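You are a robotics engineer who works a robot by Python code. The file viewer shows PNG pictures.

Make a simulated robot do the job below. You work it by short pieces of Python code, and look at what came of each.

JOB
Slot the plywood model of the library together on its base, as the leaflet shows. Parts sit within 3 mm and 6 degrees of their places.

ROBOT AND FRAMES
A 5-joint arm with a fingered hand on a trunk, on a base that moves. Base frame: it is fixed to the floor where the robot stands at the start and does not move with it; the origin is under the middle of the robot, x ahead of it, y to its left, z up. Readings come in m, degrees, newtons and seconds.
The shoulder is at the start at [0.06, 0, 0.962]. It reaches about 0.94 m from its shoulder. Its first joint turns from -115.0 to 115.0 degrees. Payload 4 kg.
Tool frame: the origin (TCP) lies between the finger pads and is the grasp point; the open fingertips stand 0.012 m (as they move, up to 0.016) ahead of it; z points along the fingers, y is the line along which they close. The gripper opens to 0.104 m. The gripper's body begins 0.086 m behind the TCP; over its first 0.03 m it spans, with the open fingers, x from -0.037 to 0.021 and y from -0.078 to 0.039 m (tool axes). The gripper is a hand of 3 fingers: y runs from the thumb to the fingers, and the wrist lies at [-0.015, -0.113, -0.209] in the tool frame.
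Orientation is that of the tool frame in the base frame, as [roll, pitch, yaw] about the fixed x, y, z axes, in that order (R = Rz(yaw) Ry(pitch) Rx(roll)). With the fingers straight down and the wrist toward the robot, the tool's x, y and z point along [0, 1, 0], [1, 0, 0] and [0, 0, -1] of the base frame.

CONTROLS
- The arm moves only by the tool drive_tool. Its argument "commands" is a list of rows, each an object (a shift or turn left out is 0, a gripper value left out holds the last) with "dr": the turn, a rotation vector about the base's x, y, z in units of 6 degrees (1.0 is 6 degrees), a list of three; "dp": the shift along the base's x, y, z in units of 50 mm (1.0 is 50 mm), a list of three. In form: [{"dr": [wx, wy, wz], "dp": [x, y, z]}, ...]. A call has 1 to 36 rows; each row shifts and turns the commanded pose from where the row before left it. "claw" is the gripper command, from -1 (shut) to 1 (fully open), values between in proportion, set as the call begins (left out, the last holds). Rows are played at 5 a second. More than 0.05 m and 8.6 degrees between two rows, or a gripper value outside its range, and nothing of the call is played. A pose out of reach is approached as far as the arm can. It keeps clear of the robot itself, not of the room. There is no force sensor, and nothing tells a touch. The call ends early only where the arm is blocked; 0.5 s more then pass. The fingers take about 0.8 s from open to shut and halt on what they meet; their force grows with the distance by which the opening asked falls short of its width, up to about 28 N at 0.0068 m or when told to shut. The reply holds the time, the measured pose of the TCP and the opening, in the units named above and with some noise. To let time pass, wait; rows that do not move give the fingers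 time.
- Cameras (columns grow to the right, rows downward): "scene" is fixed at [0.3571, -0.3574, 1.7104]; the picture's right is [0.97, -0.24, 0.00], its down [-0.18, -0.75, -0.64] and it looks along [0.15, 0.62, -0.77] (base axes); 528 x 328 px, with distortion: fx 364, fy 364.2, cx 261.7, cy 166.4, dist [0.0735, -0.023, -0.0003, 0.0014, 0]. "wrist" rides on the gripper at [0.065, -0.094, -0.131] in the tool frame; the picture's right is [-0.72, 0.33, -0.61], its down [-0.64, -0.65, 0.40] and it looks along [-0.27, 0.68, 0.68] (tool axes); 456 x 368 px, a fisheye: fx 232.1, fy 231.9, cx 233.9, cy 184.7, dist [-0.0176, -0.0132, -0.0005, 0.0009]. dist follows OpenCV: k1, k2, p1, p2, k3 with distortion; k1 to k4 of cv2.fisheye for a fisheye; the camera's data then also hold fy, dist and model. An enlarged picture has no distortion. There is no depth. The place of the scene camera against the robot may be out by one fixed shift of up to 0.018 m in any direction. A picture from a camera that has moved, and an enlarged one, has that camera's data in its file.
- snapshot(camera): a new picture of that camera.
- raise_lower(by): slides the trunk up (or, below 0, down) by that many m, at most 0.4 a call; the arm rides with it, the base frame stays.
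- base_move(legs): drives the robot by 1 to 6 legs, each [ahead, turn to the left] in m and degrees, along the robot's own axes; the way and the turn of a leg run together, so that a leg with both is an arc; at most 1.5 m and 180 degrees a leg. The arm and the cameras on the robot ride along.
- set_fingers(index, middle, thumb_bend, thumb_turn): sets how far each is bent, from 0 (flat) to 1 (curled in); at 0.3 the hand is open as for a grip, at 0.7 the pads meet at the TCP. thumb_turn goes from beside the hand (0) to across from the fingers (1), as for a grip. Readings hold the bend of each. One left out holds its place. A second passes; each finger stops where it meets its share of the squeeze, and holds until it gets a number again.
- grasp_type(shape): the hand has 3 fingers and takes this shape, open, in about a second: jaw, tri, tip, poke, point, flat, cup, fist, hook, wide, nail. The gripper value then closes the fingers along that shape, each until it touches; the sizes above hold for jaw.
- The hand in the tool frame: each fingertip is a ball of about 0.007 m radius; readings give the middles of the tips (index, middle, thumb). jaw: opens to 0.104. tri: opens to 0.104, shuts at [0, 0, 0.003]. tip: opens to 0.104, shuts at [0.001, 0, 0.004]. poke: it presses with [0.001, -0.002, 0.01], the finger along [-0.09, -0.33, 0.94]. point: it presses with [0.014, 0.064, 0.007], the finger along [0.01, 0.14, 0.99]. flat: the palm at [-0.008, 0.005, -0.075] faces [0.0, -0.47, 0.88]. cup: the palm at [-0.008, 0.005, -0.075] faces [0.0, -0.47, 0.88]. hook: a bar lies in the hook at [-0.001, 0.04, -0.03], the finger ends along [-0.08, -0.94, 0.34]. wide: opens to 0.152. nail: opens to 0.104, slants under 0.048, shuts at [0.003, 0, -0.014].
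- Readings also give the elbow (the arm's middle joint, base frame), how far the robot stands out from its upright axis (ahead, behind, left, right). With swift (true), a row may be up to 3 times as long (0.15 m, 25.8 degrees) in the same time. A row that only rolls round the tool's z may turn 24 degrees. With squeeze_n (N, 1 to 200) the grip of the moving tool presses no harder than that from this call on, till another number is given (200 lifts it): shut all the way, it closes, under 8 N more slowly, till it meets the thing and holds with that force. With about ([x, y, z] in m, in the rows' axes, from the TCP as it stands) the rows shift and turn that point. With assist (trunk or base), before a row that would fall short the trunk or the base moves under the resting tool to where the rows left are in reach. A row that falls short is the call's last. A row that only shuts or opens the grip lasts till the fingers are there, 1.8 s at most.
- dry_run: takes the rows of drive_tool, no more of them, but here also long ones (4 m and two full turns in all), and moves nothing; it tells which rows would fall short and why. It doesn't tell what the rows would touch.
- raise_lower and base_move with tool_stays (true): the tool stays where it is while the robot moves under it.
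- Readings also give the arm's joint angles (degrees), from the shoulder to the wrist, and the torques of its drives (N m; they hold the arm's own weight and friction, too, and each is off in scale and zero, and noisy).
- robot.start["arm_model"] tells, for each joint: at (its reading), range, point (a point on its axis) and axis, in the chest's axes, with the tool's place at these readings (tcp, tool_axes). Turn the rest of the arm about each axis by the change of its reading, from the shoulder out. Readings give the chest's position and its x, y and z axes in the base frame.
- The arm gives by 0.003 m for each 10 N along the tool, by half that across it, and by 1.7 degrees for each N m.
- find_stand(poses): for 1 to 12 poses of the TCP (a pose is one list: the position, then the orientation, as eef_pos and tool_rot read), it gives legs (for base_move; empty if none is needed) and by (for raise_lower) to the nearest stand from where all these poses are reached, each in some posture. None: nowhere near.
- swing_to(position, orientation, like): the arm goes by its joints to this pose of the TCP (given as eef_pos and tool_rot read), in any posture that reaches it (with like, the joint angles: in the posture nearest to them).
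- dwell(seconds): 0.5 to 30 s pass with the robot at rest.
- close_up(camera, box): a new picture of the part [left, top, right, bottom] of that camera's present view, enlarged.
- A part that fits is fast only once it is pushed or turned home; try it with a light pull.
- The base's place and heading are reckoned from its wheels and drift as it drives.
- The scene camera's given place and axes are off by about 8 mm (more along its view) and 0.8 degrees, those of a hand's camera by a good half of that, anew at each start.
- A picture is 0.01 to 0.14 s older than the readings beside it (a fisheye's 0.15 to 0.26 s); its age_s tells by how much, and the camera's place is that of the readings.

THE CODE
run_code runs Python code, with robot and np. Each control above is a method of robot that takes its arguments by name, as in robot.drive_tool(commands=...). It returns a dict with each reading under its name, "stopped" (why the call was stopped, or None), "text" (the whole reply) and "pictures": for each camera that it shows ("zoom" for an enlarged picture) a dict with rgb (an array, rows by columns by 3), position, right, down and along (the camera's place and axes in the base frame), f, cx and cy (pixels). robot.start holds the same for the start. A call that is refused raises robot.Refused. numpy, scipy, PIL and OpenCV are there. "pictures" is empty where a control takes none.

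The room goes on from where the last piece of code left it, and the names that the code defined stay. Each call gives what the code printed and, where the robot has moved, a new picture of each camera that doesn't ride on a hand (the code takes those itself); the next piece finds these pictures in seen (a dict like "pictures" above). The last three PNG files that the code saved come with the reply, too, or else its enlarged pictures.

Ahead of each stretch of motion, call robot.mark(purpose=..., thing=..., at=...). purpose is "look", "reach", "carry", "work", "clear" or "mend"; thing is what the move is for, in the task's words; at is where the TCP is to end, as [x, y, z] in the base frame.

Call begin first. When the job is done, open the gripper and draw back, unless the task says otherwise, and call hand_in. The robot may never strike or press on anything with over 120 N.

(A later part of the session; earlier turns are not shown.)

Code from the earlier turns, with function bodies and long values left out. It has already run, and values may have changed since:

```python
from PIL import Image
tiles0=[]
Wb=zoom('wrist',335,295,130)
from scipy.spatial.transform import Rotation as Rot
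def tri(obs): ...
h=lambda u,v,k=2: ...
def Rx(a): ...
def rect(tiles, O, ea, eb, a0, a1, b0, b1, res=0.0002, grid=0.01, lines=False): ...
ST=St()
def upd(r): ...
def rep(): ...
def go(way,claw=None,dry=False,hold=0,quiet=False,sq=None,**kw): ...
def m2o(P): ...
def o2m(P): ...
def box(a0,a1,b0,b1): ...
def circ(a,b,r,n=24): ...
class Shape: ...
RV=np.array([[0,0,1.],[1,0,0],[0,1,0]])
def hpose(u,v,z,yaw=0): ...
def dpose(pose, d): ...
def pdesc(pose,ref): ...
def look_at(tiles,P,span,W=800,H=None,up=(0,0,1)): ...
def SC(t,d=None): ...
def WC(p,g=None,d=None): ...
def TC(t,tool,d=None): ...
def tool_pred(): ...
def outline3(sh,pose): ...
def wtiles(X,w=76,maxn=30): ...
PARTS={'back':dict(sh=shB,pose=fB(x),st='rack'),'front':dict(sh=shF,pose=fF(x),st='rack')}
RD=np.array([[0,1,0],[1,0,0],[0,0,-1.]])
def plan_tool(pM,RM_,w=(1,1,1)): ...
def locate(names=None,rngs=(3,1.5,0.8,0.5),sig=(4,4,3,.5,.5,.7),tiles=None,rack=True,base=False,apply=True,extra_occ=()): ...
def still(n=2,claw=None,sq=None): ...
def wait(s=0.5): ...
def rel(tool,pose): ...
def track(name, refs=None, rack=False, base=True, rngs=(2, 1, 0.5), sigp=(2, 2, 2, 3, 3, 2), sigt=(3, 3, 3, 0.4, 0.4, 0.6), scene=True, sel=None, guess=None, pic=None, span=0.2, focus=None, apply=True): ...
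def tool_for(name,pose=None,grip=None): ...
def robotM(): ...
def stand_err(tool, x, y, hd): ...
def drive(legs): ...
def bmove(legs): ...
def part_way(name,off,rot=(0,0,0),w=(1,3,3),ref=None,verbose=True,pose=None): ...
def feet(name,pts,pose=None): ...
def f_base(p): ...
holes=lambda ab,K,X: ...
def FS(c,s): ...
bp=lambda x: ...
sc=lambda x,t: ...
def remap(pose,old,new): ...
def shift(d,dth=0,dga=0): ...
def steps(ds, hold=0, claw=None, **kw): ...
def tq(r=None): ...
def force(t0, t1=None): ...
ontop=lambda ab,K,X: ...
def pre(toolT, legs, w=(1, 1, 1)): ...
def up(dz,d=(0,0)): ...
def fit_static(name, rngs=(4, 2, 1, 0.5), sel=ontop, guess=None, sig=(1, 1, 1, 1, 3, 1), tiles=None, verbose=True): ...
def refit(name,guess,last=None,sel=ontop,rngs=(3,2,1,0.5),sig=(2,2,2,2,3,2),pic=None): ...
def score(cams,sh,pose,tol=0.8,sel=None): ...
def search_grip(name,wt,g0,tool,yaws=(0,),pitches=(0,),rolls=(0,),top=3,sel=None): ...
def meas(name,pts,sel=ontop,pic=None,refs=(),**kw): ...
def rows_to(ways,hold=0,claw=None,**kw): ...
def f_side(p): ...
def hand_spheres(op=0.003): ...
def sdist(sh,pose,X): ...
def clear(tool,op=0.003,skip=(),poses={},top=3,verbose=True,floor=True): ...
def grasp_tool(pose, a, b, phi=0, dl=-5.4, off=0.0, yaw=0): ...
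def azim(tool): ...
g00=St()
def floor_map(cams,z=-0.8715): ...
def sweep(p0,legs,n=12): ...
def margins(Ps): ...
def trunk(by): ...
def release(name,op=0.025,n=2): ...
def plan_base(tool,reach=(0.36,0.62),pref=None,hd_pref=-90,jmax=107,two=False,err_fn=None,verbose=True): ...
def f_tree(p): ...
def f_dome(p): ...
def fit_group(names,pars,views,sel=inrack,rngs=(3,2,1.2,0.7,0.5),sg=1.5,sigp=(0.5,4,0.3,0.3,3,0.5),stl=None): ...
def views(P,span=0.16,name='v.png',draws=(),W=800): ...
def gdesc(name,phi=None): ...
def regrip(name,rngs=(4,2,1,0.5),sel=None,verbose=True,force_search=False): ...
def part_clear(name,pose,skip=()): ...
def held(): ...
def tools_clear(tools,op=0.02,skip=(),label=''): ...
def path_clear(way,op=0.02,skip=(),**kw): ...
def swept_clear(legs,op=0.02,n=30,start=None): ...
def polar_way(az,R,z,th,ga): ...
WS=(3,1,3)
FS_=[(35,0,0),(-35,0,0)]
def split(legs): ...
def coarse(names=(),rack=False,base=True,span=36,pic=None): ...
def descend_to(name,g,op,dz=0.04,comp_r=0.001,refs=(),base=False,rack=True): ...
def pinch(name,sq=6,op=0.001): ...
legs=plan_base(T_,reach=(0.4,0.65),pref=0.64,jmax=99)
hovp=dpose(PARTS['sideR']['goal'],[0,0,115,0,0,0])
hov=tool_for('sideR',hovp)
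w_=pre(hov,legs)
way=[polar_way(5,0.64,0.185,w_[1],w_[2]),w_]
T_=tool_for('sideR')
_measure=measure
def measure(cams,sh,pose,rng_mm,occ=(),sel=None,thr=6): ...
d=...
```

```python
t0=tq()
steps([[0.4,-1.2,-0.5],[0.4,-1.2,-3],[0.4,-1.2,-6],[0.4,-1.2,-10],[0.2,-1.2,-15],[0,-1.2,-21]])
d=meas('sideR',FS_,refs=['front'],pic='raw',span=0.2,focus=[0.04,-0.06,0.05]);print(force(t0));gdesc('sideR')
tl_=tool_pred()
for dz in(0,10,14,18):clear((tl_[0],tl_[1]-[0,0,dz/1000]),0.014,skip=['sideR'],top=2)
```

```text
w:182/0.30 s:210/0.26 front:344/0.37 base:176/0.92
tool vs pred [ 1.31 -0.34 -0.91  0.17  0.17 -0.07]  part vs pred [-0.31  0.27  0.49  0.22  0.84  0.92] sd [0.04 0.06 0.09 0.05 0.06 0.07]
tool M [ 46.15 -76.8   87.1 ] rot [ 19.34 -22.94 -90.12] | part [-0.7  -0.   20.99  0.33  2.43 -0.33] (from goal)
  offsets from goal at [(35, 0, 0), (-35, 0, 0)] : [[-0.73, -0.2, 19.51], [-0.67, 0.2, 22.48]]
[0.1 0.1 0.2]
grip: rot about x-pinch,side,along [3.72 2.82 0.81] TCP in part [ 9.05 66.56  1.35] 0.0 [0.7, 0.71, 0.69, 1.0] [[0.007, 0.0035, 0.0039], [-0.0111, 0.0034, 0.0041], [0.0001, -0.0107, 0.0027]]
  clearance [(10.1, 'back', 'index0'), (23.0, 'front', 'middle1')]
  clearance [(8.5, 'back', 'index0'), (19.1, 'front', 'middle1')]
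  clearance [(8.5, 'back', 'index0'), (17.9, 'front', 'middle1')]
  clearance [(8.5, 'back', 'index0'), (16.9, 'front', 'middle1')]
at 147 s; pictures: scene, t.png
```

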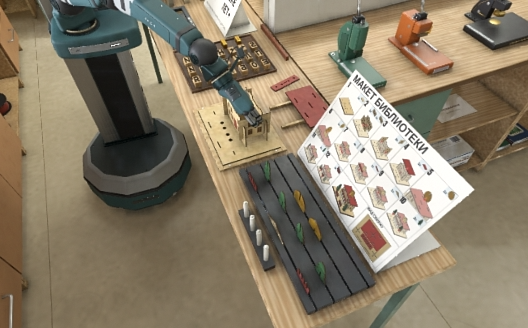

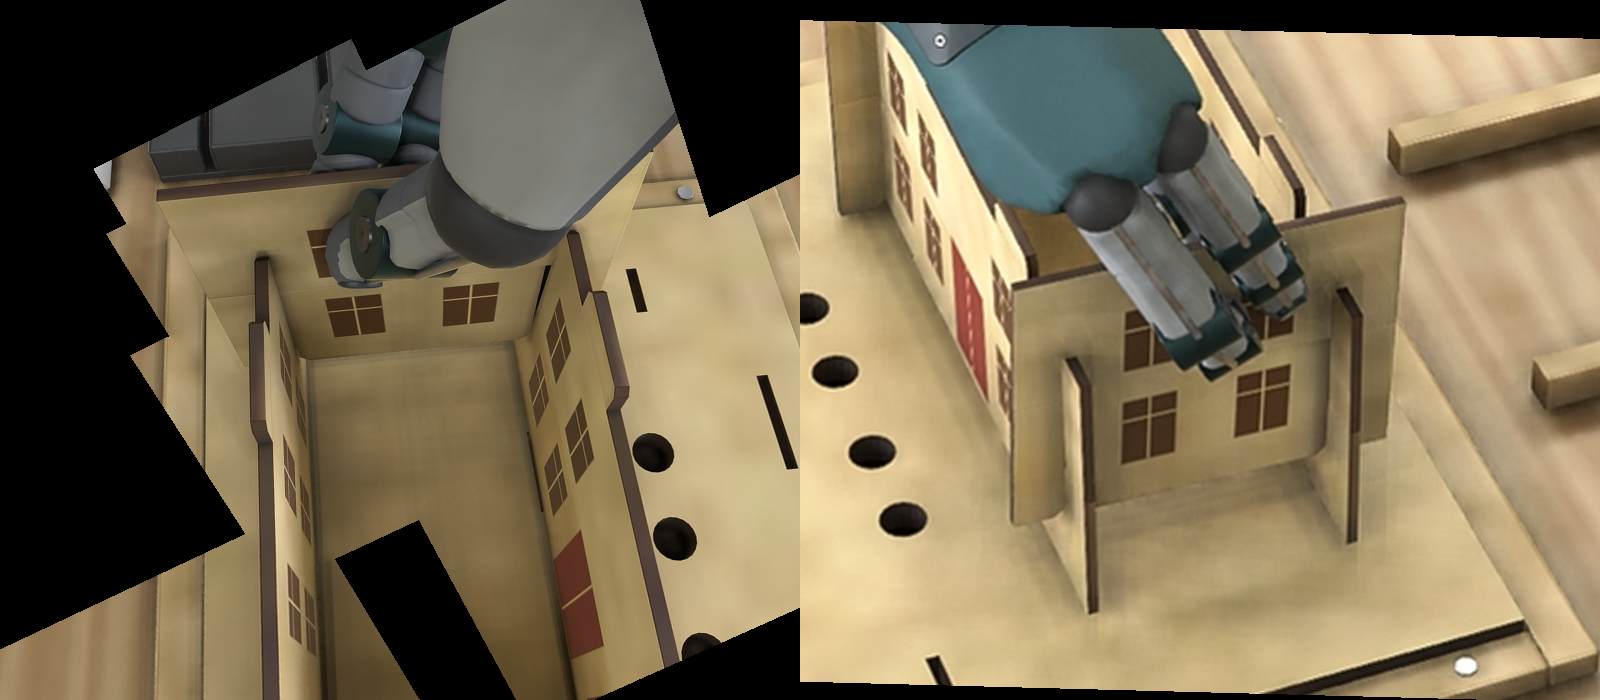

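```python
steps([[-1.2,0,-3],[-2.2,0,-8],[-2.2,0,-14],[-2.2,0,-19],[-2.2,0,-21]],hold=1);print(force(t0))
release('side wall',0.014,n=3);PARTS['sideR']['st']='placed';PARTS['sideR']['pose']=PARTS['sideR']['goal']
go([up(30),up(85)],v=0.03,quiet=True);wait()
tool=locate([],rack=False,base=True)
track('sideR',refs=[],sel=ontop,pic='raw',span=0.25,focus=[0.035,-0.02,0.04])
for n in('front','back','sideL'):fit_static(n,rngs=(3,2,1,0.5))
T0=[SC(t) for t in tiles0]
Image.fromarray(rect(T0,[0,0,0.0057],[0,-1,0],[1,0,0],-0.20,0.11,0.13,0.335,res=0.0002)).save('a.png')
```

```text
[0.3 0.3 0.2]
base:452/0.05
tool moved vs prediction [ 0.55  1.17  2.07 -0.26 -0.59 -0.04] sd [0.31 0.22 0.18 0.08 0.11 0.03] 
 tool in M [ 44.5  -75.62 153.17] rot [ 19.58 -23.64 -90.16]
w:242/0.13 s:294/0.11 base:188/0.25
tool vs pred [ 0.9  -0.41 -0.36  0.14  0.28 -0.02]  part vs pred [-0.46  0.46 -0.65  0.25  0.13  0.11] sd [0.07 0.1  0.19 0.13 0.11 0.08]
tool M [ 45.4  -76.04 152.81] rot [ 19.46 -23.32 -90.24] | part [-0.46  0.46 -0.65  0.25  0.13  0.11] (from goal)
front:546/0.13
front from goal [-0.04 -0.5   0.14  0.06  0.14 -0.31] sd [0.22 0.72 0.65 0.15 0.07 0.03]
back:268/0.12
back from goal [ 0.06 -0.24  0.08  0.09  0.09 -0.26] sd [0.28 0.71 0.7  0.21 0.12 0.07]
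sideL:171/0.10
sideL from goal [ 0.72  0.09 -0.37  0.19 -0.01 -0.1 ] sd [0.28 0.72 0.66 0.33 0.21 0.41]
at 152 s; pictures: scene, t.png, a.png
```

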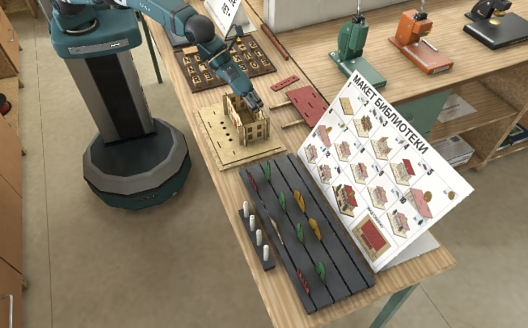

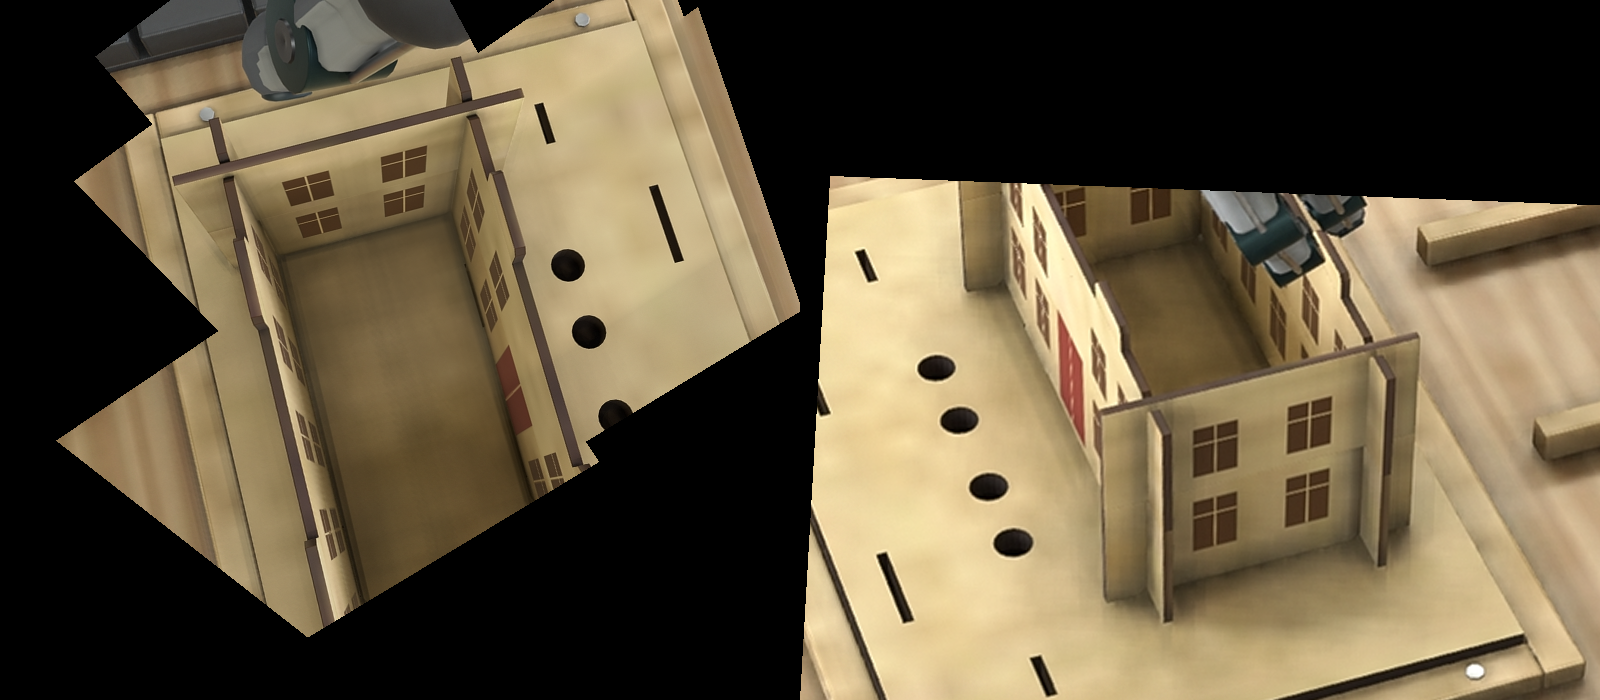

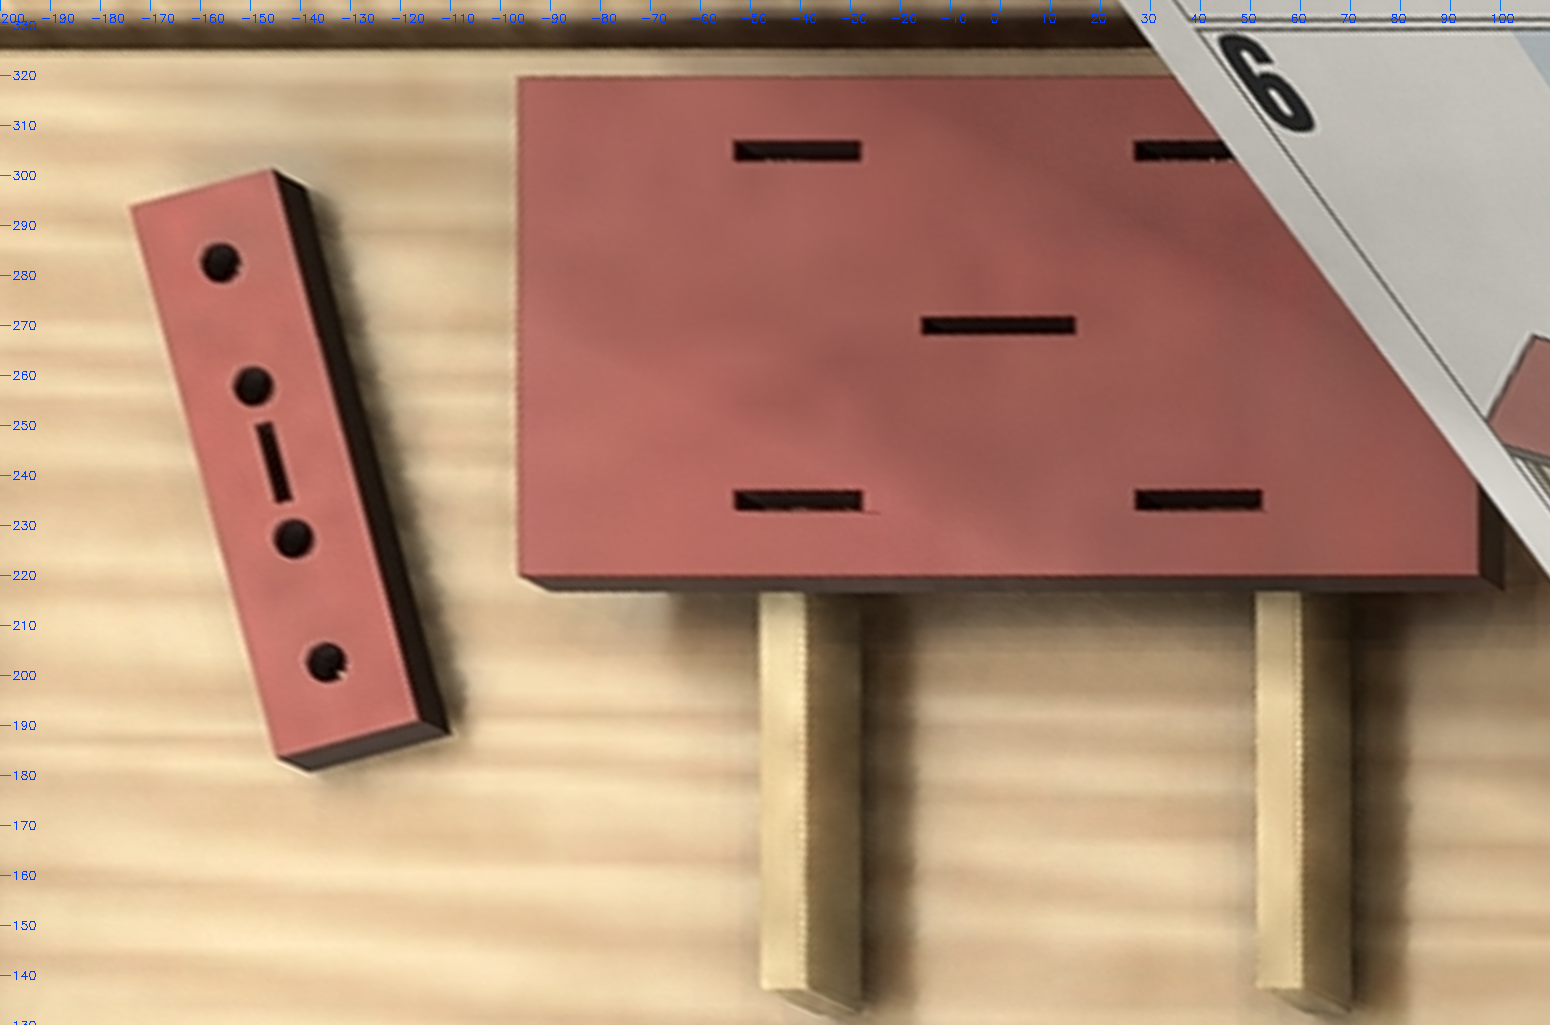

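```python
def f_roof(p):
    return box(-p['D']/2,p['D']/2,-p['W']/2,p['W']/2),[box(u-p['w']/2,u+p['w']/2,v-p['l']/2,v+p['l']/2) for u in(-35,35) for v in(-40,40)]+[box(-p['w2']/2,p['w2']/2,-p['l2']/2,p['l2']/2)],[]
shR=Shape(f_roof,dict(D=100,W=192,w=4.2,l=25.4,w2=3.6,l2=30.7),'red',t=6.0)
PARTS['roof']=dict(sh=shR,pose=hpose(269.8,0.3,3),st='table',goal=hpose(35,0,83),ref=(0,0,0))
fit_static('roof',sel=None,tiles=tiles0,sig=(2,2,0.3,.1,.1,1))
gR=(RD,PARTS['roof']['pose'][1]+[0,0.001,0.0025])
legs=plan_base(gR,reach=(0.5,0.62),pref=0.585,hd_pref=-92,jmax=99);swept_clear(legs,0.014)
robot.mark(purpose='reach',thing='roof',at=[float(a) for a in m2o(gR[1])])
bmove(legs)
w_,e=plan_tool(gR[1]+[-0.02,0,0.125],RD);print(e)
way=[polar_way(-30,0.60,0.16,138,22),polar_way(-10,0.56,0.155,143,3),w_]
if path_clear(way,0.10,polar=True,blend=0.04)>20:
    go(way,polar=True,blend=0.04,v=0.045,w=7,claw=1.0)
    upd(robot.grasp_type(shape='wide'));wait();print(ST.r['opening'],ST.r['bend'],ST.r['fingertips'])
    PARTS['roof']['st']='placed'
    tool=coarse(['roof'],base=False,span=30)
    views([0.27,0.03,0.02],0.3,draws=['roof'])
```

```text
roof:478/0.12
roof moved [-0.2   0.    0.02  0.02  0.04  0.09] sd [0.18 0.32 0.28 0.06 0.07 0.06]
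legs [[0.658, -1.462]] cost 0.07 from [ -0.372   0.702 -93.497] to [ -0.42    0.045 -94.959] err,reach,J1 [  0.      0.58  -95.016] margins leg/table/back [0.364, 0.027, 0.24]
   drive hand clearance (63.5, [43.0, -98.0, 153.0]) part None largest u 43
base planned [ -0.4205   0.0454 -94.9592] reckoned [ -0.4233   0.0577 -95.4811]
t 156.3 p [ 0.5279 -0.2818  1.0259] dp(mm) [ 3.03  0.88 -2.14] dR [-0.22 -0.14  0.26] open 0.0138 J [-31.7, 61.2, 35.1, 36.9, 39.5] tq [0.02, -25.9, -8.93, -0.76, -0.11] chest [0.044, 0.4573, 1.0723]
[-0.4945  0.0082 -0.3547]
   arm path hand clearance (42.0, [122.0, -141.0, 156.0]) part None largest u 250
t 161.0 p [0.7208 0.4815 1.0032] dp(mm) [ 1.95  0.79 -2.56] dR [-0.25 -0.04  0.28] open 0.1013 J [-94.6, 35.6, 79.0, 28.0, -1.1] tq [-0.51, -21.21, -8.31, -0.63, -0.08] chest [0.044, 0.4573, 1.0723]
0.1519 [0.14, 0.16, 0.0, 1.0] [[0.0059, 0.0812, -0.014], [-0.0108, 0.0827, -0.0137], [-0.0004, -0.0845, -0.015]]
coarse shift [-1.5 -6.   0. ] peak 7416 next 5028
roof:539/0.13
tool moved vs prediction [-1.    1.73  0.9  -0.27 -0.36 -0.01] sd [0.11 0.15 0.14 0.06 0.07 0.03] 
 tool in M [247.1   -2.97 131.43] rot [-0.77 -0.35 -0.36]
at 162 s; pictures: scene, v.png
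```

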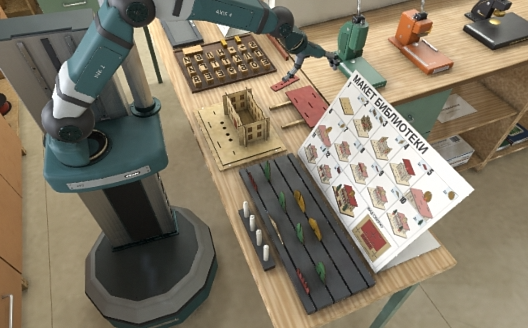

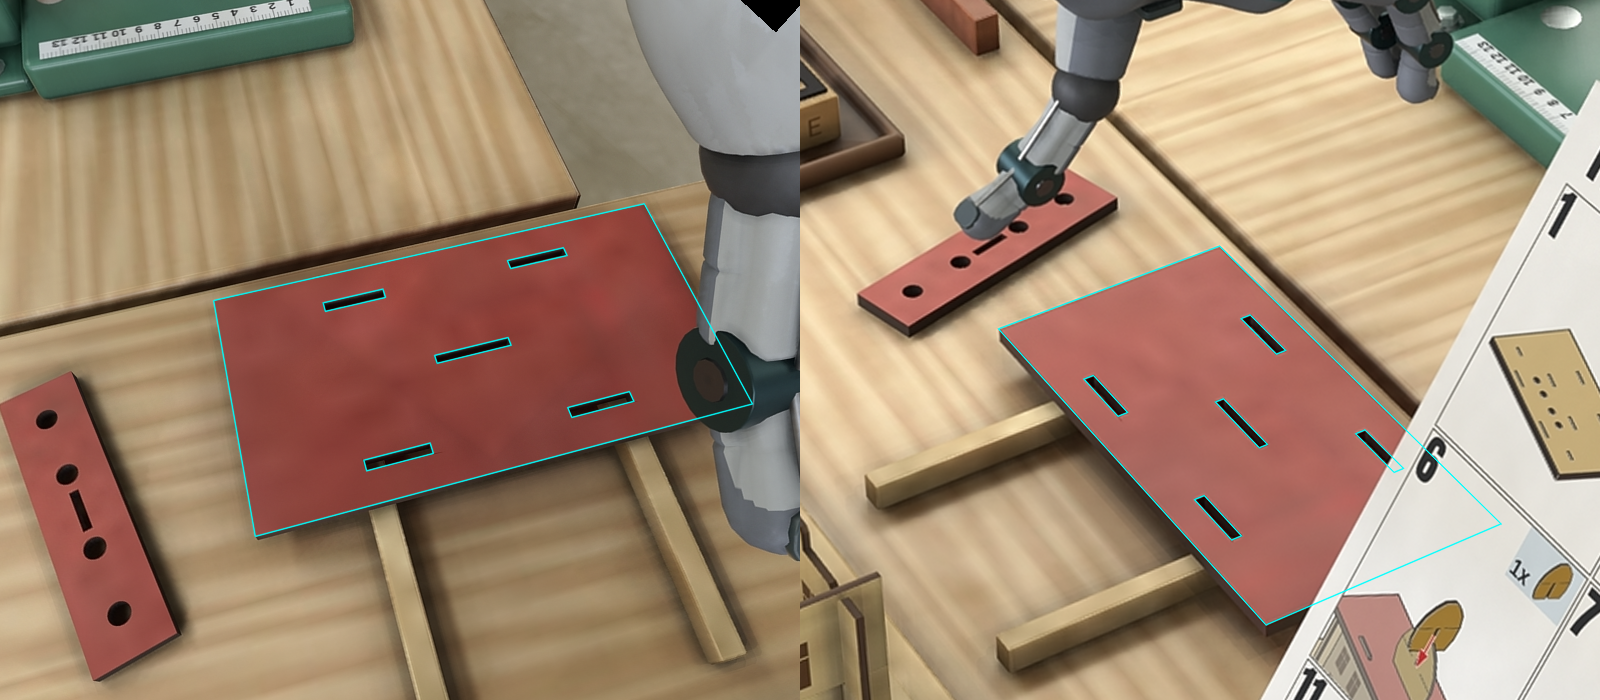

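```python
tool=tool_pred()
cv_=look_at([TC(ST.wt[0],tool)],[0.27,0.03,0.02],0.3,800,700)
print('bench corner',tri([(cv_,(580,195)),(WC(Wb,g00),h(684,428))]))
def f_porch(p):
    return box(-p['D']/2,p['D']/2,-p['W']/2,p['W']/2),[circ(0,v,p['r']) for v in(-42,-16,16,42)]+[box(-p['w2']/2,p['w2']/2,-p['l2']/2,p['l2']/2)],[]
shP=Shape(f_porch,dict(D=30,W=116,r=4,w2=3.6,l2=16.6),'red',t=6.0,step=1.0)
PARTS['porch']=dict(sh=shP,pose=hpose(249.5,159,-7,-75.2),st='table')
wtP=wtiles(np.vstack([outline3(shP,PARTS['porch']['pose']),outline3(shR,PARTS['roof']['pose'])]))
fit_group(['porch'],['D','W','r','w2','l2'],[(tool,wtP)],sel=None,sigp=(3,3,1,.2,.2,2));print(pdesc(PARTS['porch']['pose'],hpose(0,0,0)))
fit_group(['roof'],['D','W','w','l','w2','l2'],[(tool,wtP)],sel=None,sigp=(1,1,1,.2,.2,1),rngs=(1,0.6,0.4));print(pdesc(PARTS['roof']['pose'],hpose(0,0,0)))
Rp,tp_=PARTS['porch']['pose']
Image.fromarray(rect([TC(t,tool) for t in wtP],tp_+[0,0,0.003],Rp[:,1],-Rp[:,0],-0.07,0.07,-0.03,0.03,res=0.0001,grid=0.005)).save('a.png')
gR=(RD,PARTS['roof']['pose'][1]+[0,0.001,0.003])
w2_,e=plan_tool(gR[1],RD,(3,3,1));print(e)
go([(w2_[0]+[0,0,0.05],w2_[1],w2_[2]),(w2_[0]+[0,0,0.012],w2_[1],w2_[2])],v=0.025,blend=0.015,claw=0.58,quiet=True);wait();print(ST.r['opening'],ST.r['bend'],ST.r['fingertips'])
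tool=locate(['roof'],rack=False);print('off',((tool[1]-gR[1])*1000).round(2))
views([0.27,0.0,0.01],0.2)
```

```text
bench corner (array([0.2327, 0.0054, 0.1422]), array([0.0037, 0.0037]))
s:422/0.13 w:422/0.10
{'D': 30.08, 'W': 116.17, 'r': 4.09, 'w2': 3.49, 'l2': 16.73}
porch [ 249.23  158.9    -9.06 -119.42  -15.64 -119.28]
[249.23 158.9   -9.06  -0.08   0.02 -75.11]
s:474/0.10 w:531/0.08
{'D': 100.04, 'W': 192.21, 'w': 4.1, 'l': 25.34, 'w2': 3.47, 'l2': 30.75}
roof [269.57   0.27   3.08 -69.29 -69.26 -69.16]
[269.57   0.27   3.08  -0.02   0.09   0.06]
[-0.1358  0.0006 -0.8678]
0.1213 [0.26, 0.25, 0.03, 0.98] [[0.0056, 0.0667, -0.0022], [-0.0121, 0.0677, -0.0011], [-0.0005, -0.0672, -0.003]]
roof:412/0.16
tool moved vs prediction [-0.92  1.26 -0.26  0.03  0.1   0.03] sd [0.03 0.03 0.06 0.05 0.05 0.02] 
 tool in M [268.65   2.53  17.82] rot [-0.11  0.09 -0.84]
off [-0.92  1.26 11.74]
at 165 s; pictures: scene, a.png, v.png
```

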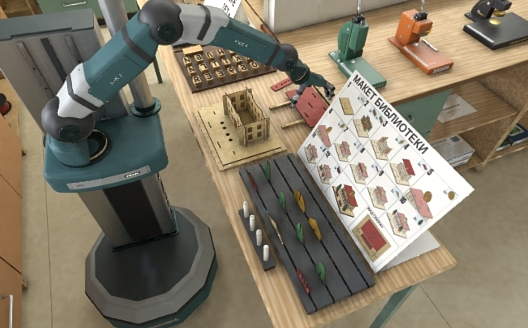

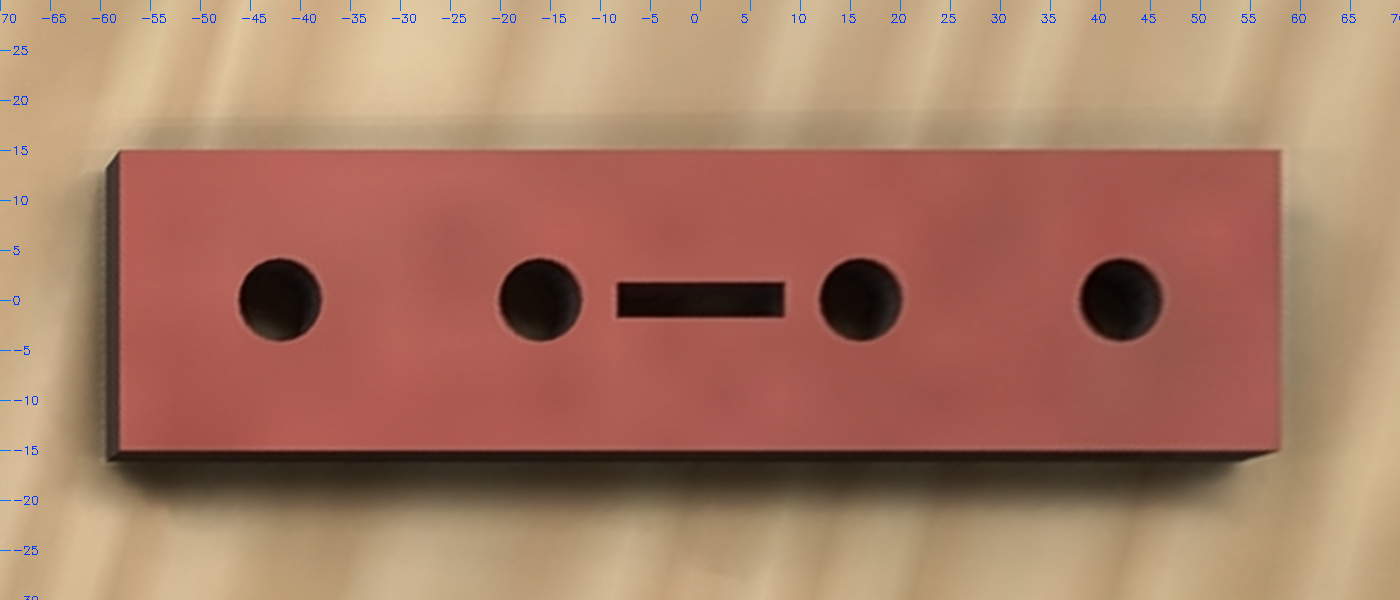

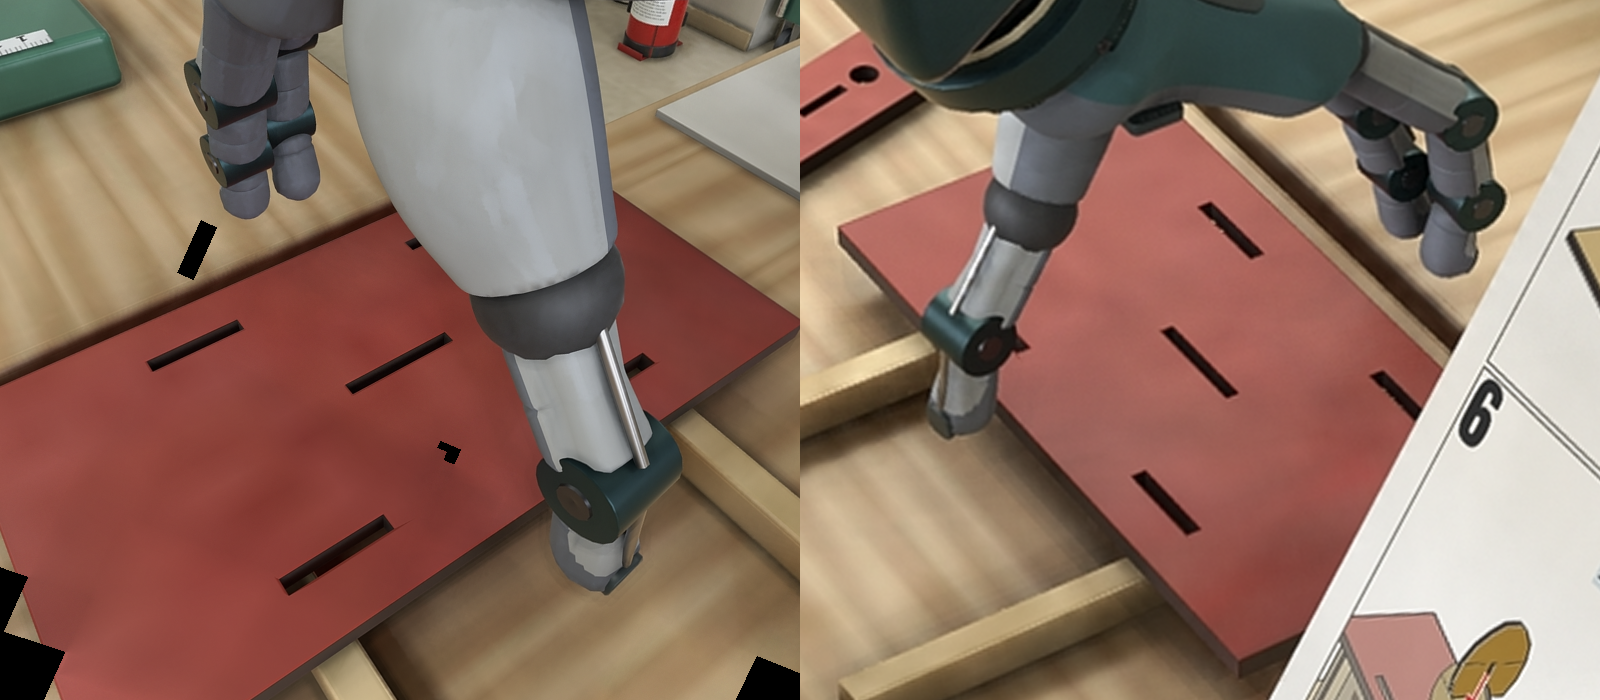

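```python
steps([[0.6,-1.2,-5],[0.9,-1.4,-10],[0.9,-1.4,-14.2]],hold=1)
still(1,claw=-1,sq=8);wait();print(ST.r['opening'],ST.r['bend'],ST.r['fingertips'])
P=PARTS['roof'];P['grip']=rel(tool_pred(),P['pose']);P['st']='held'
robot.mark(purpose='carry',thing='roof',at=[float(a) for a in m2o([0.035,0,0.083])])
go([up(25)],v=0.012,quiet=True);wait();print(ST.r['opening'],ST.r['bend'],ST.r['fingertips'])
def gdesc(name,phi=None):
    P=PARTS[name];g=P['grip'];phi=P.get('phi',0) if phi is None else phi;R=RD@g[0]@(np.eye(3) if P['sh'].t==6 else RV.T)@Rx(phi)
    print('grip: rot about pinch,side,along',np.degrees(Rot.from_matrix(R).as_rotvec()).round(2),'TCP in part',(-g[0].T@g[1]*1000).round(2),ST.r['opening'],ST.r['bend'],ST.r['fingertips'])
regrip('roof');wait();regrip('roof')
views([0.27,0.0,0.03],0.22)
```

```text
0.0939 [0.36, 0.35, 0.32, 0.97] [[0.0064, 0.0516, 0.004], [-0.011, 0.0527, 0.0046], [-0.0004, -0.0594, 0.0011]]
0.0939 [0.36, 0.35, 0.32, 0.97] [[0.0064, 0.0516, 0.004], [-0.011, 0.0527, 0.0046], [0.0004, -0.0596, 0.0014]]
score 0.44 grip: rot about pinch,side,along [ 1.1  -1.5   0.88] TCP in part [ 1.95 -0.85  1.62] 0.0939 [0.36, 0.35, 0.32, 0.97] [[0.0064, 0.0516, 0.004], [-0.011, 0.0527, 0.0046], [0.0004, -0.0596, 0.0014]]
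score 0.44 grip: rot about pinch,side,along [ 1.15 -1.5   0.89] TCP in part [ 1.95 -0.82  1.64] 0.0939 [0.36, 0.35, 0.32, 0.97] [[0.0064, 0.0516, 0.004], [-0.011, 0.0527, 0.0046], [0.0004, -0.0596, 0.0014]]
at 171 s; pictures: scene, g.png, v.png
```

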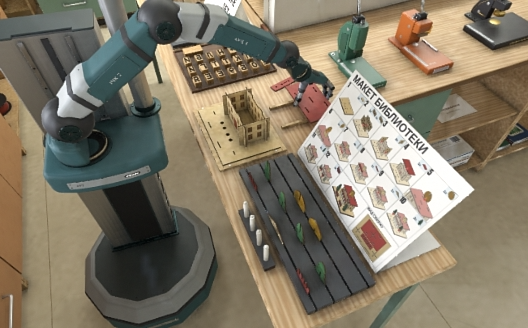

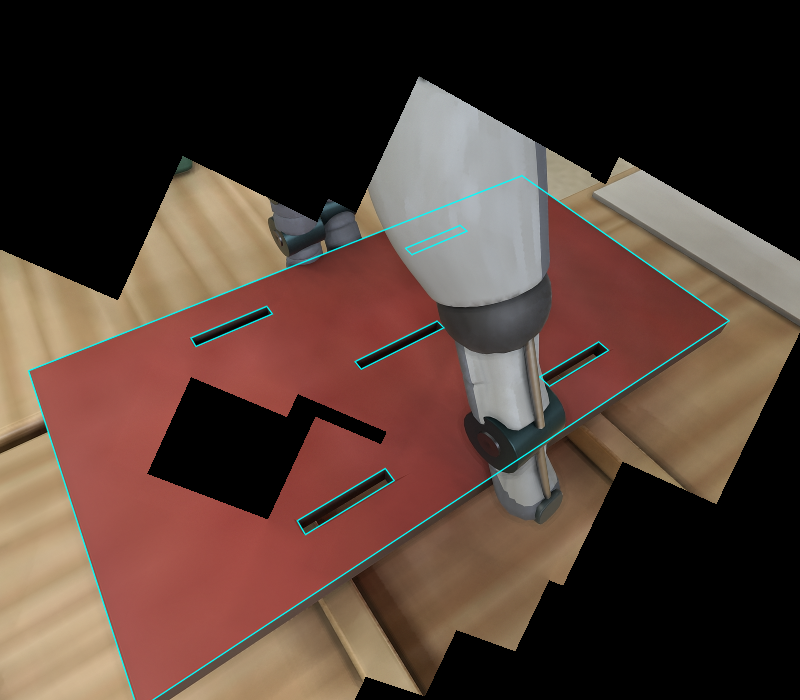

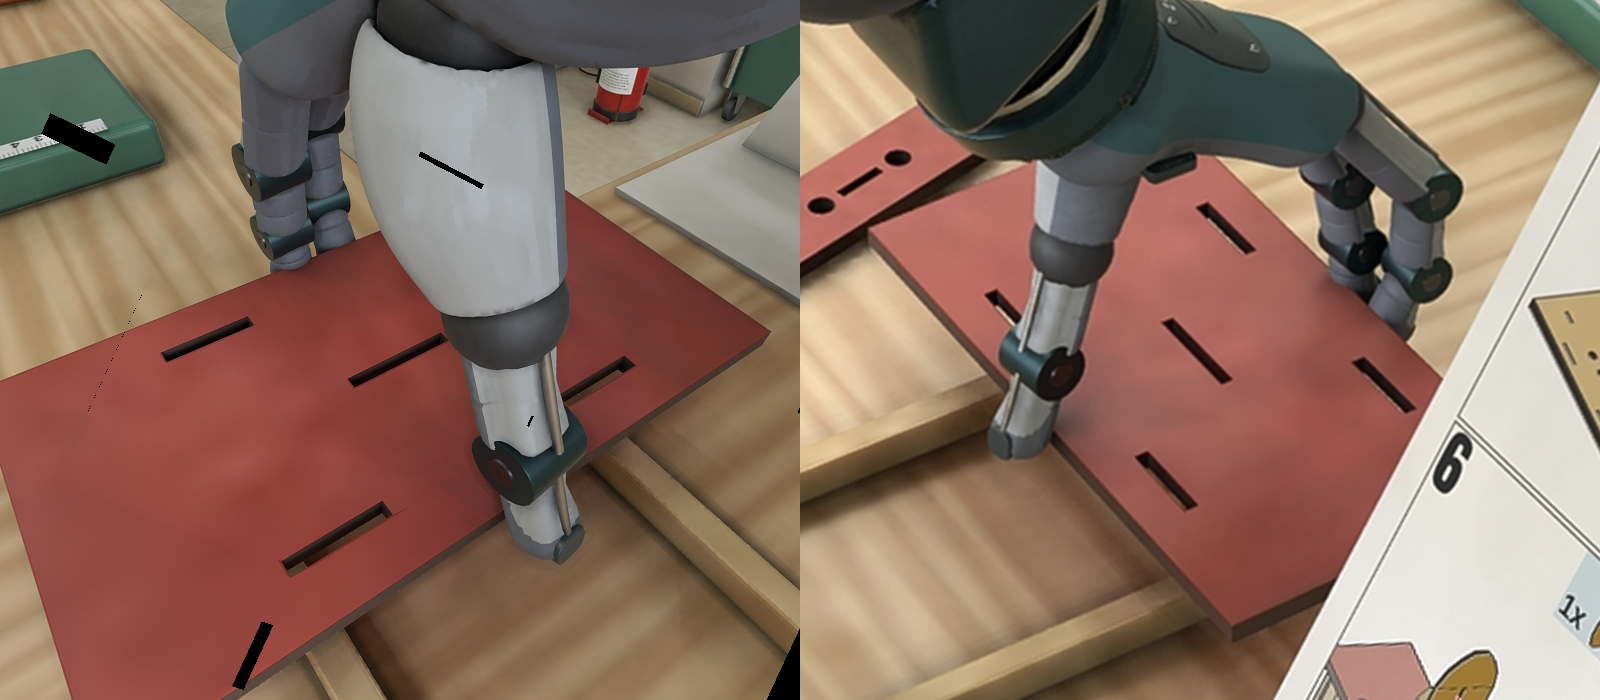

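```python
WR=(1.5,3,3)
T_=tool_for('roof');print(stand_err(T_,*robotM()))
way=[part_way('roof',[215,0,25],w=WR,verbose=False),part_way('roof',[110,0,36],w=WR,verbose=False),part_way('roof',[0,0,32],w=WR,verbose=False),part_way('roof',[0,0,14],w=WR)]
path_clear(way,0.1,blend=0.02)
go(way,v=0.028,blend=0.02,quiet=True);wait();rep()
regrip('roof')
FR=[(-35,40,0),(-35,-40,0),(35,40,0),(35,-40,0)]
d=meas('roof',FR,sel=None,refs=['front'],pic=True,span=0.24,focus=[0.02,0,0.08])
for n in('front','sideR'):fit_static(n,rngs=(2,1,0.5))
```

```text
(np.float64(-1.1952378170808373), np.float64(0.36056925565314396), np.float64(-94.5685276649337))
plan: off [0, 0, 14] orientation left over [ 0.54 -0.    0.09] th,ga 144.36 -0.56
   arm path hand clearance (16.7, [37.0, -1.0, 99.0]) part (12.6, 'front', [37.0, -1.0, 99.0]) largest u 269
t 174.4 p [0.5132 0.4575 0.9713] dp(mm) [ 2.23  0.52 -1.92] dR [-0.05 -0.17  0.13] open 0.0903 J [-94.4, 7.6, 126.6, 9.9, -0.6] tq [0.2, -12.63, -7.57, -0.66, -0.11] chest [0.044, 0.4573, 1.0723]
score 0.49 grip: rot about pinch,side,along [ 1.69 -1.46  1.11] TCP in part [ 1.83 -0.58  1.5 ] 0.0903 [0.36, 0.35, 0.34, 0.98] [[0.0064, 0.0516, 0.004], [-0.011, 0.0527, 0.0046], [0.0004, -0.0596, 0.0014]]
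w:447/0.15 s:440/0.28 front:309/0.48 base:308/0.32
tool vs pred [ 1.31 -1.44 -0.36  0.7  -0.31 -0.2 ]  part vs pred [-0.01  0.03  0.02 -0.03  0.   -0.02] sd [0.02 0.02 0.03 0.03 0.04 0.02]
tool M [38.27 -2.28 98.27] rot [ 0.09  1.2  -0.98] | part [ 1.44 -1.62 13.8   1.76 -0.28  0.09] (from goal)
  offsets from goal at [(-35, 40, 0), (-35, -40, 0), (35, 40, 0), (35, -40, 0)] : [[1.37, -1.69, 14.85], [1.5, -1.65, 12.4], [1.37, -1.58, 15.19], [1.5, -1.55, 12.74]]
front:302/0.10
front from goal [ 0.   -0.5   0.13  0.1   0.05 -0.29] sd [0.23 0.72 0.69 0.29 0.14 0.05]
sideR:233/0.09
sideR from goal [-0.22  0.07 -0.31  0.25 -0.16 -0.35] sd [0.26 0.62 0.67 0.23 0.14 0.22]
at 175 s; pictures: scene, g.png, t.png
```

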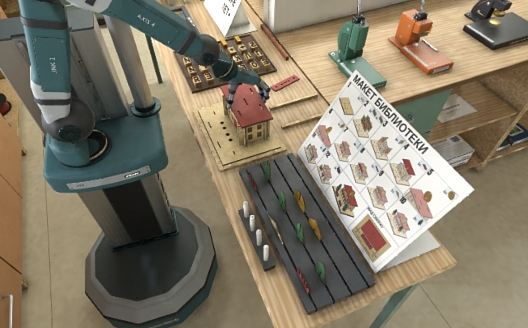

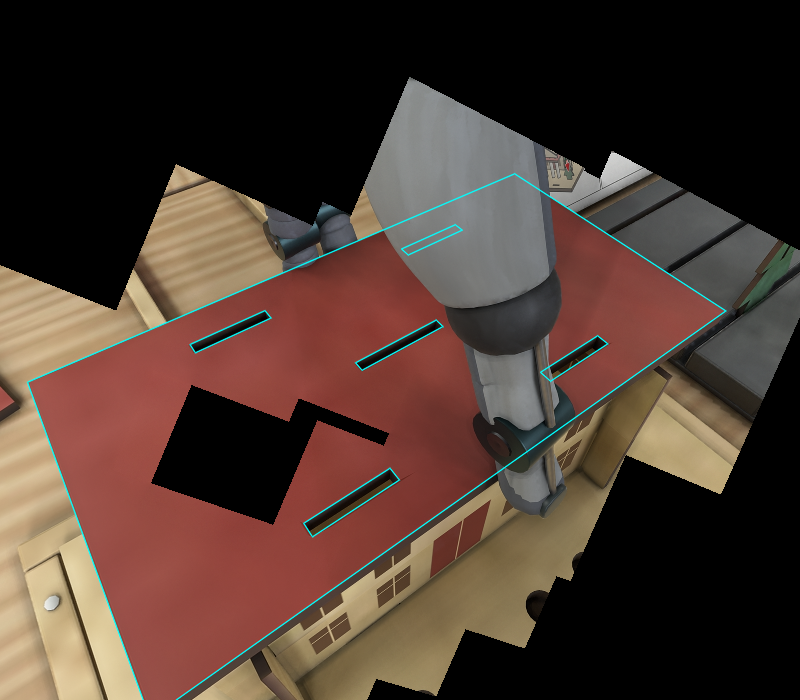

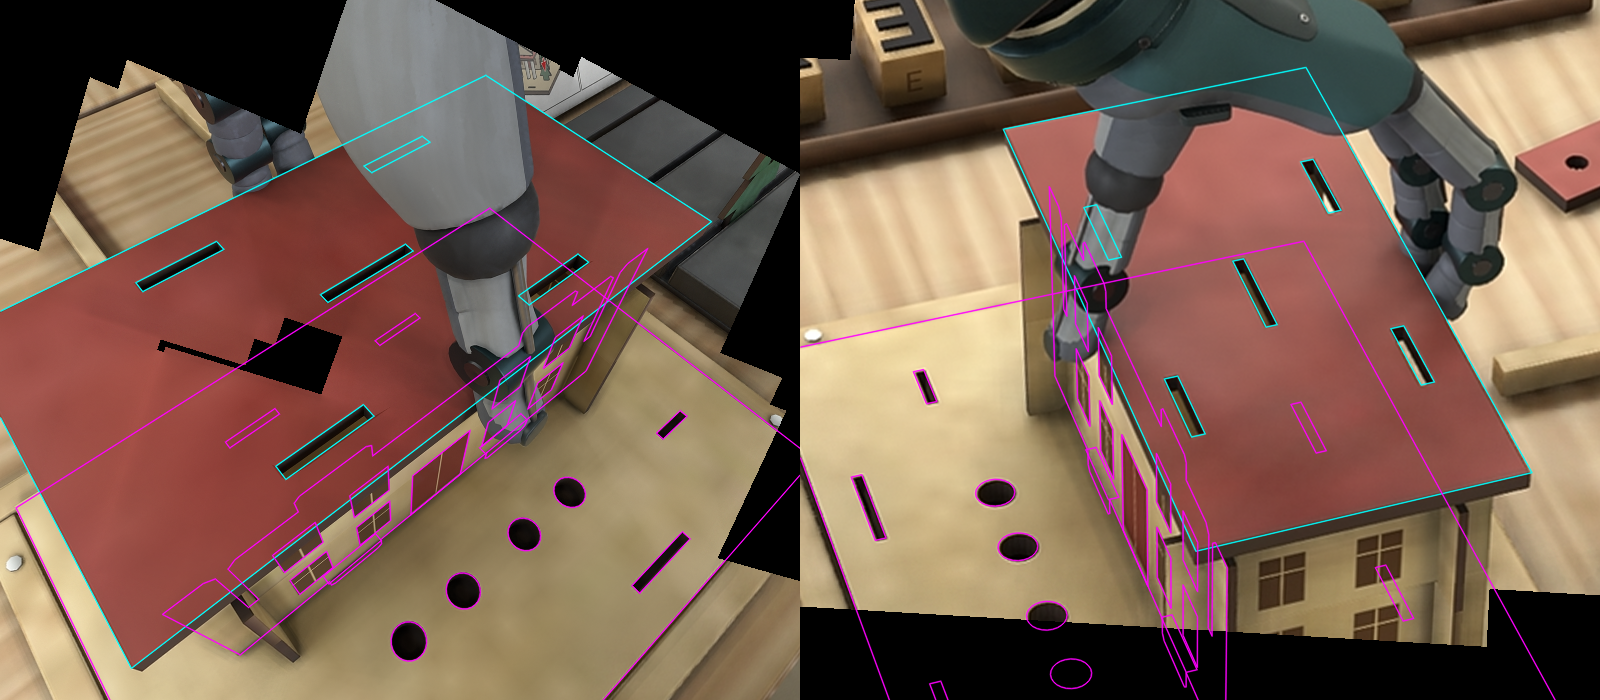

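```python
steps([[-1.44,1.3,-2.2]]);d=meas('roof',FR,sel=None,refs=['front'])
tg=np.array([[0.2,-0.45],[-0.2,-0.45],[0.25,-0.3],[-0.15,-0.3]])
e=(d[:,:2]-tg)[[1,3]].mean(0);print('error at right tabs',e)
if abs(e[0])>0.35:
    steps([[-e[0],-e[1],0]]);d=meas('roof',FR,sel=None,refs=['front']);e=(d[:,:2]-tg)[[1,3]].mean(0);print('error at right tabs',e)
views([0.03,-0.02,0.085],0.16)
```

```text
w:443/0.20 s:436/0.25 front:280/0.36 base:309/0.28
tool vs pred [-0.2  -0.31 -0.01 -0.24  0.04 -0.11]  part vs pred [ 0.08  0.15 -0.08  2.12 -0.01 -0.74] sd [0.02 0.02 0.03 0.03 0.04 0.02]
tool M [36.62 -1.29 96.06] rot [-0.15  1.23 -0.94] | part [-0.12 -0.42 11.53  3.63 -0.26 -0.61] (from goal)
  offsets from goal at [(-35, 40, 0), (-35, -40, 0), (35, 40, 0), (35, -40, 0)] : [[0.3, -0.12, 13.91], [-0.54, 0.05, 8.85], [0.3, -0.88, 14.21], [-0.54, -0.71, 9.14]]
error at right tabs [-0.3662  0.0422]
w:442/0.20 s:436/0.20 front:283/0.37 base:315/0.33
tool vs pred [ 0.12  0.94 -0.17  0.11 -0.07  0.03]  part vs pred [-0.05 -0.26 -0.01 -0.01 -0.01  0.29] sd [0.02 0.02 0.03 0.03 0.04 0.02]
tool M [37.12 -0.4  95.89] rot [-0.04  1.16 -0.92] | part [ 0.32  0.21 11.34  3.73 -0.33 -0.3 ] (from goal)
  offsets from goal at [(-35, 40, 0), (-35, -40, 0), (35, 40, 0), (35, -40, 0)] : [[0.52, 0.32, 13.76], [0.12, 0.49, 8.55], [0.52, -0.06, 14.14], [0.11, 0.11, 8.93]]
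error at right tabs [0.289  0.6732]
at 177 s; pictures: scene, v.png
```

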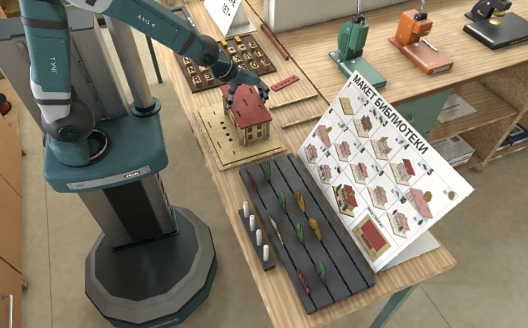

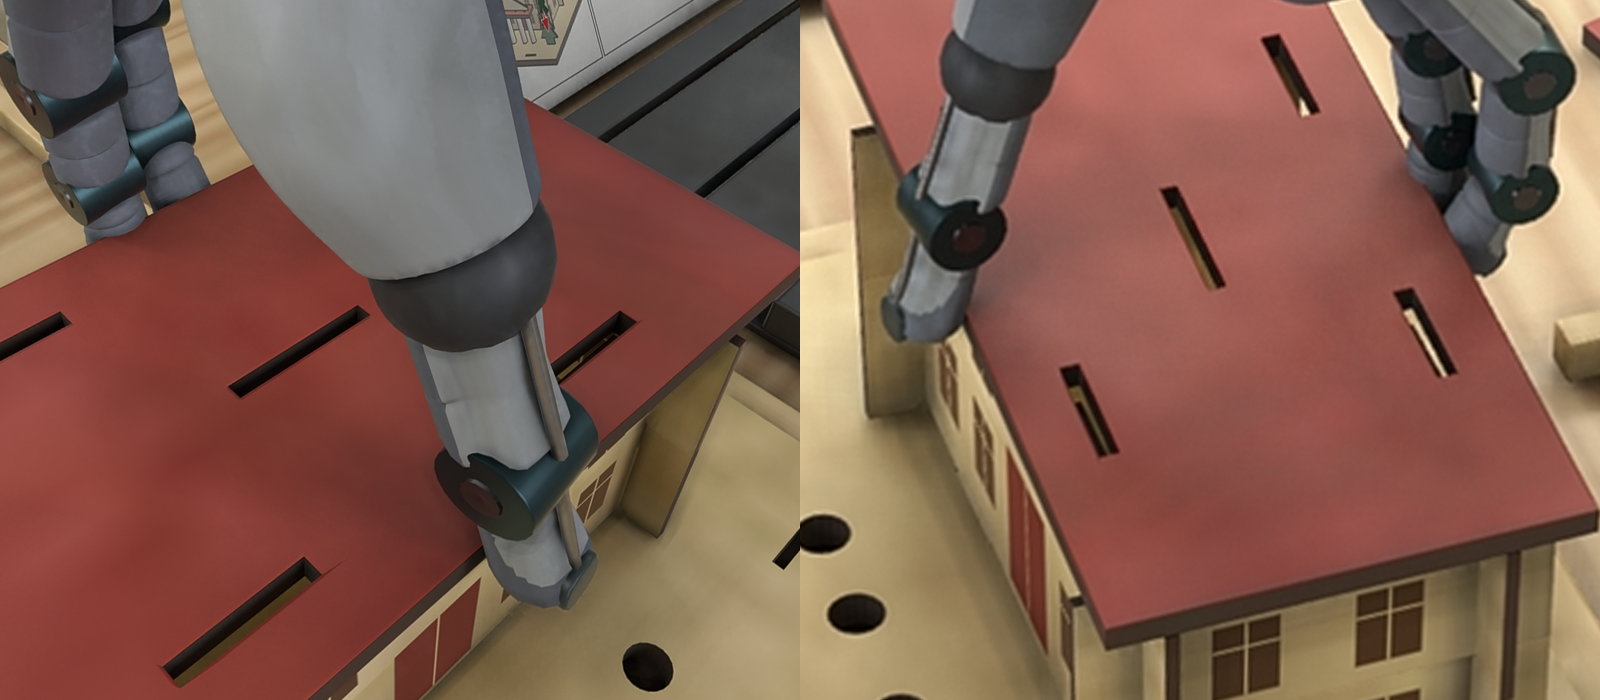

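```python
t0=tq()
steps([[-0.15,-0.5,-1.2],[-0.15,-0.6,-2.8],[-0.15,-0.6,-4.2]]);d=meas('roof',FR,sel=None,refs=['front'],pic='raw',span=0.2,focus=[0.03,-0.0,0.085]);print(force(t0))
```

```text
w:447/0.14 s:436/0.21 front:264/0.45 base:321/0.30
tool vs pred [ 0.21 -0.23  1.35 -0.15 -0.02  0.02]  part vs pred [ 0.01  0.01 -0.02 -0.01 -0.01 -0.01] sd [0.02 0.02 0.03 0.03 0.04 0.02]
tool M [37.17 -1.23 93.04] rot [-0.19  1.14 -0.97] | part [ 0.38 -0.61  8.47  3.58 -0.36 -0.35] (from goal)
  offsets from goal at [(-35, 40, 0), (-35, -40, 0), (35, 40, 0), (35, -40, 0)] : [[0.62, -0.46, 10.75], [0.14, -0.31, 5.76], [0.62, -0.91, 11.18], [0.14, -0.75, 6.19]]
[ 0.  -0.   0.2]
at 178 s; pictures: scene, t.png
```

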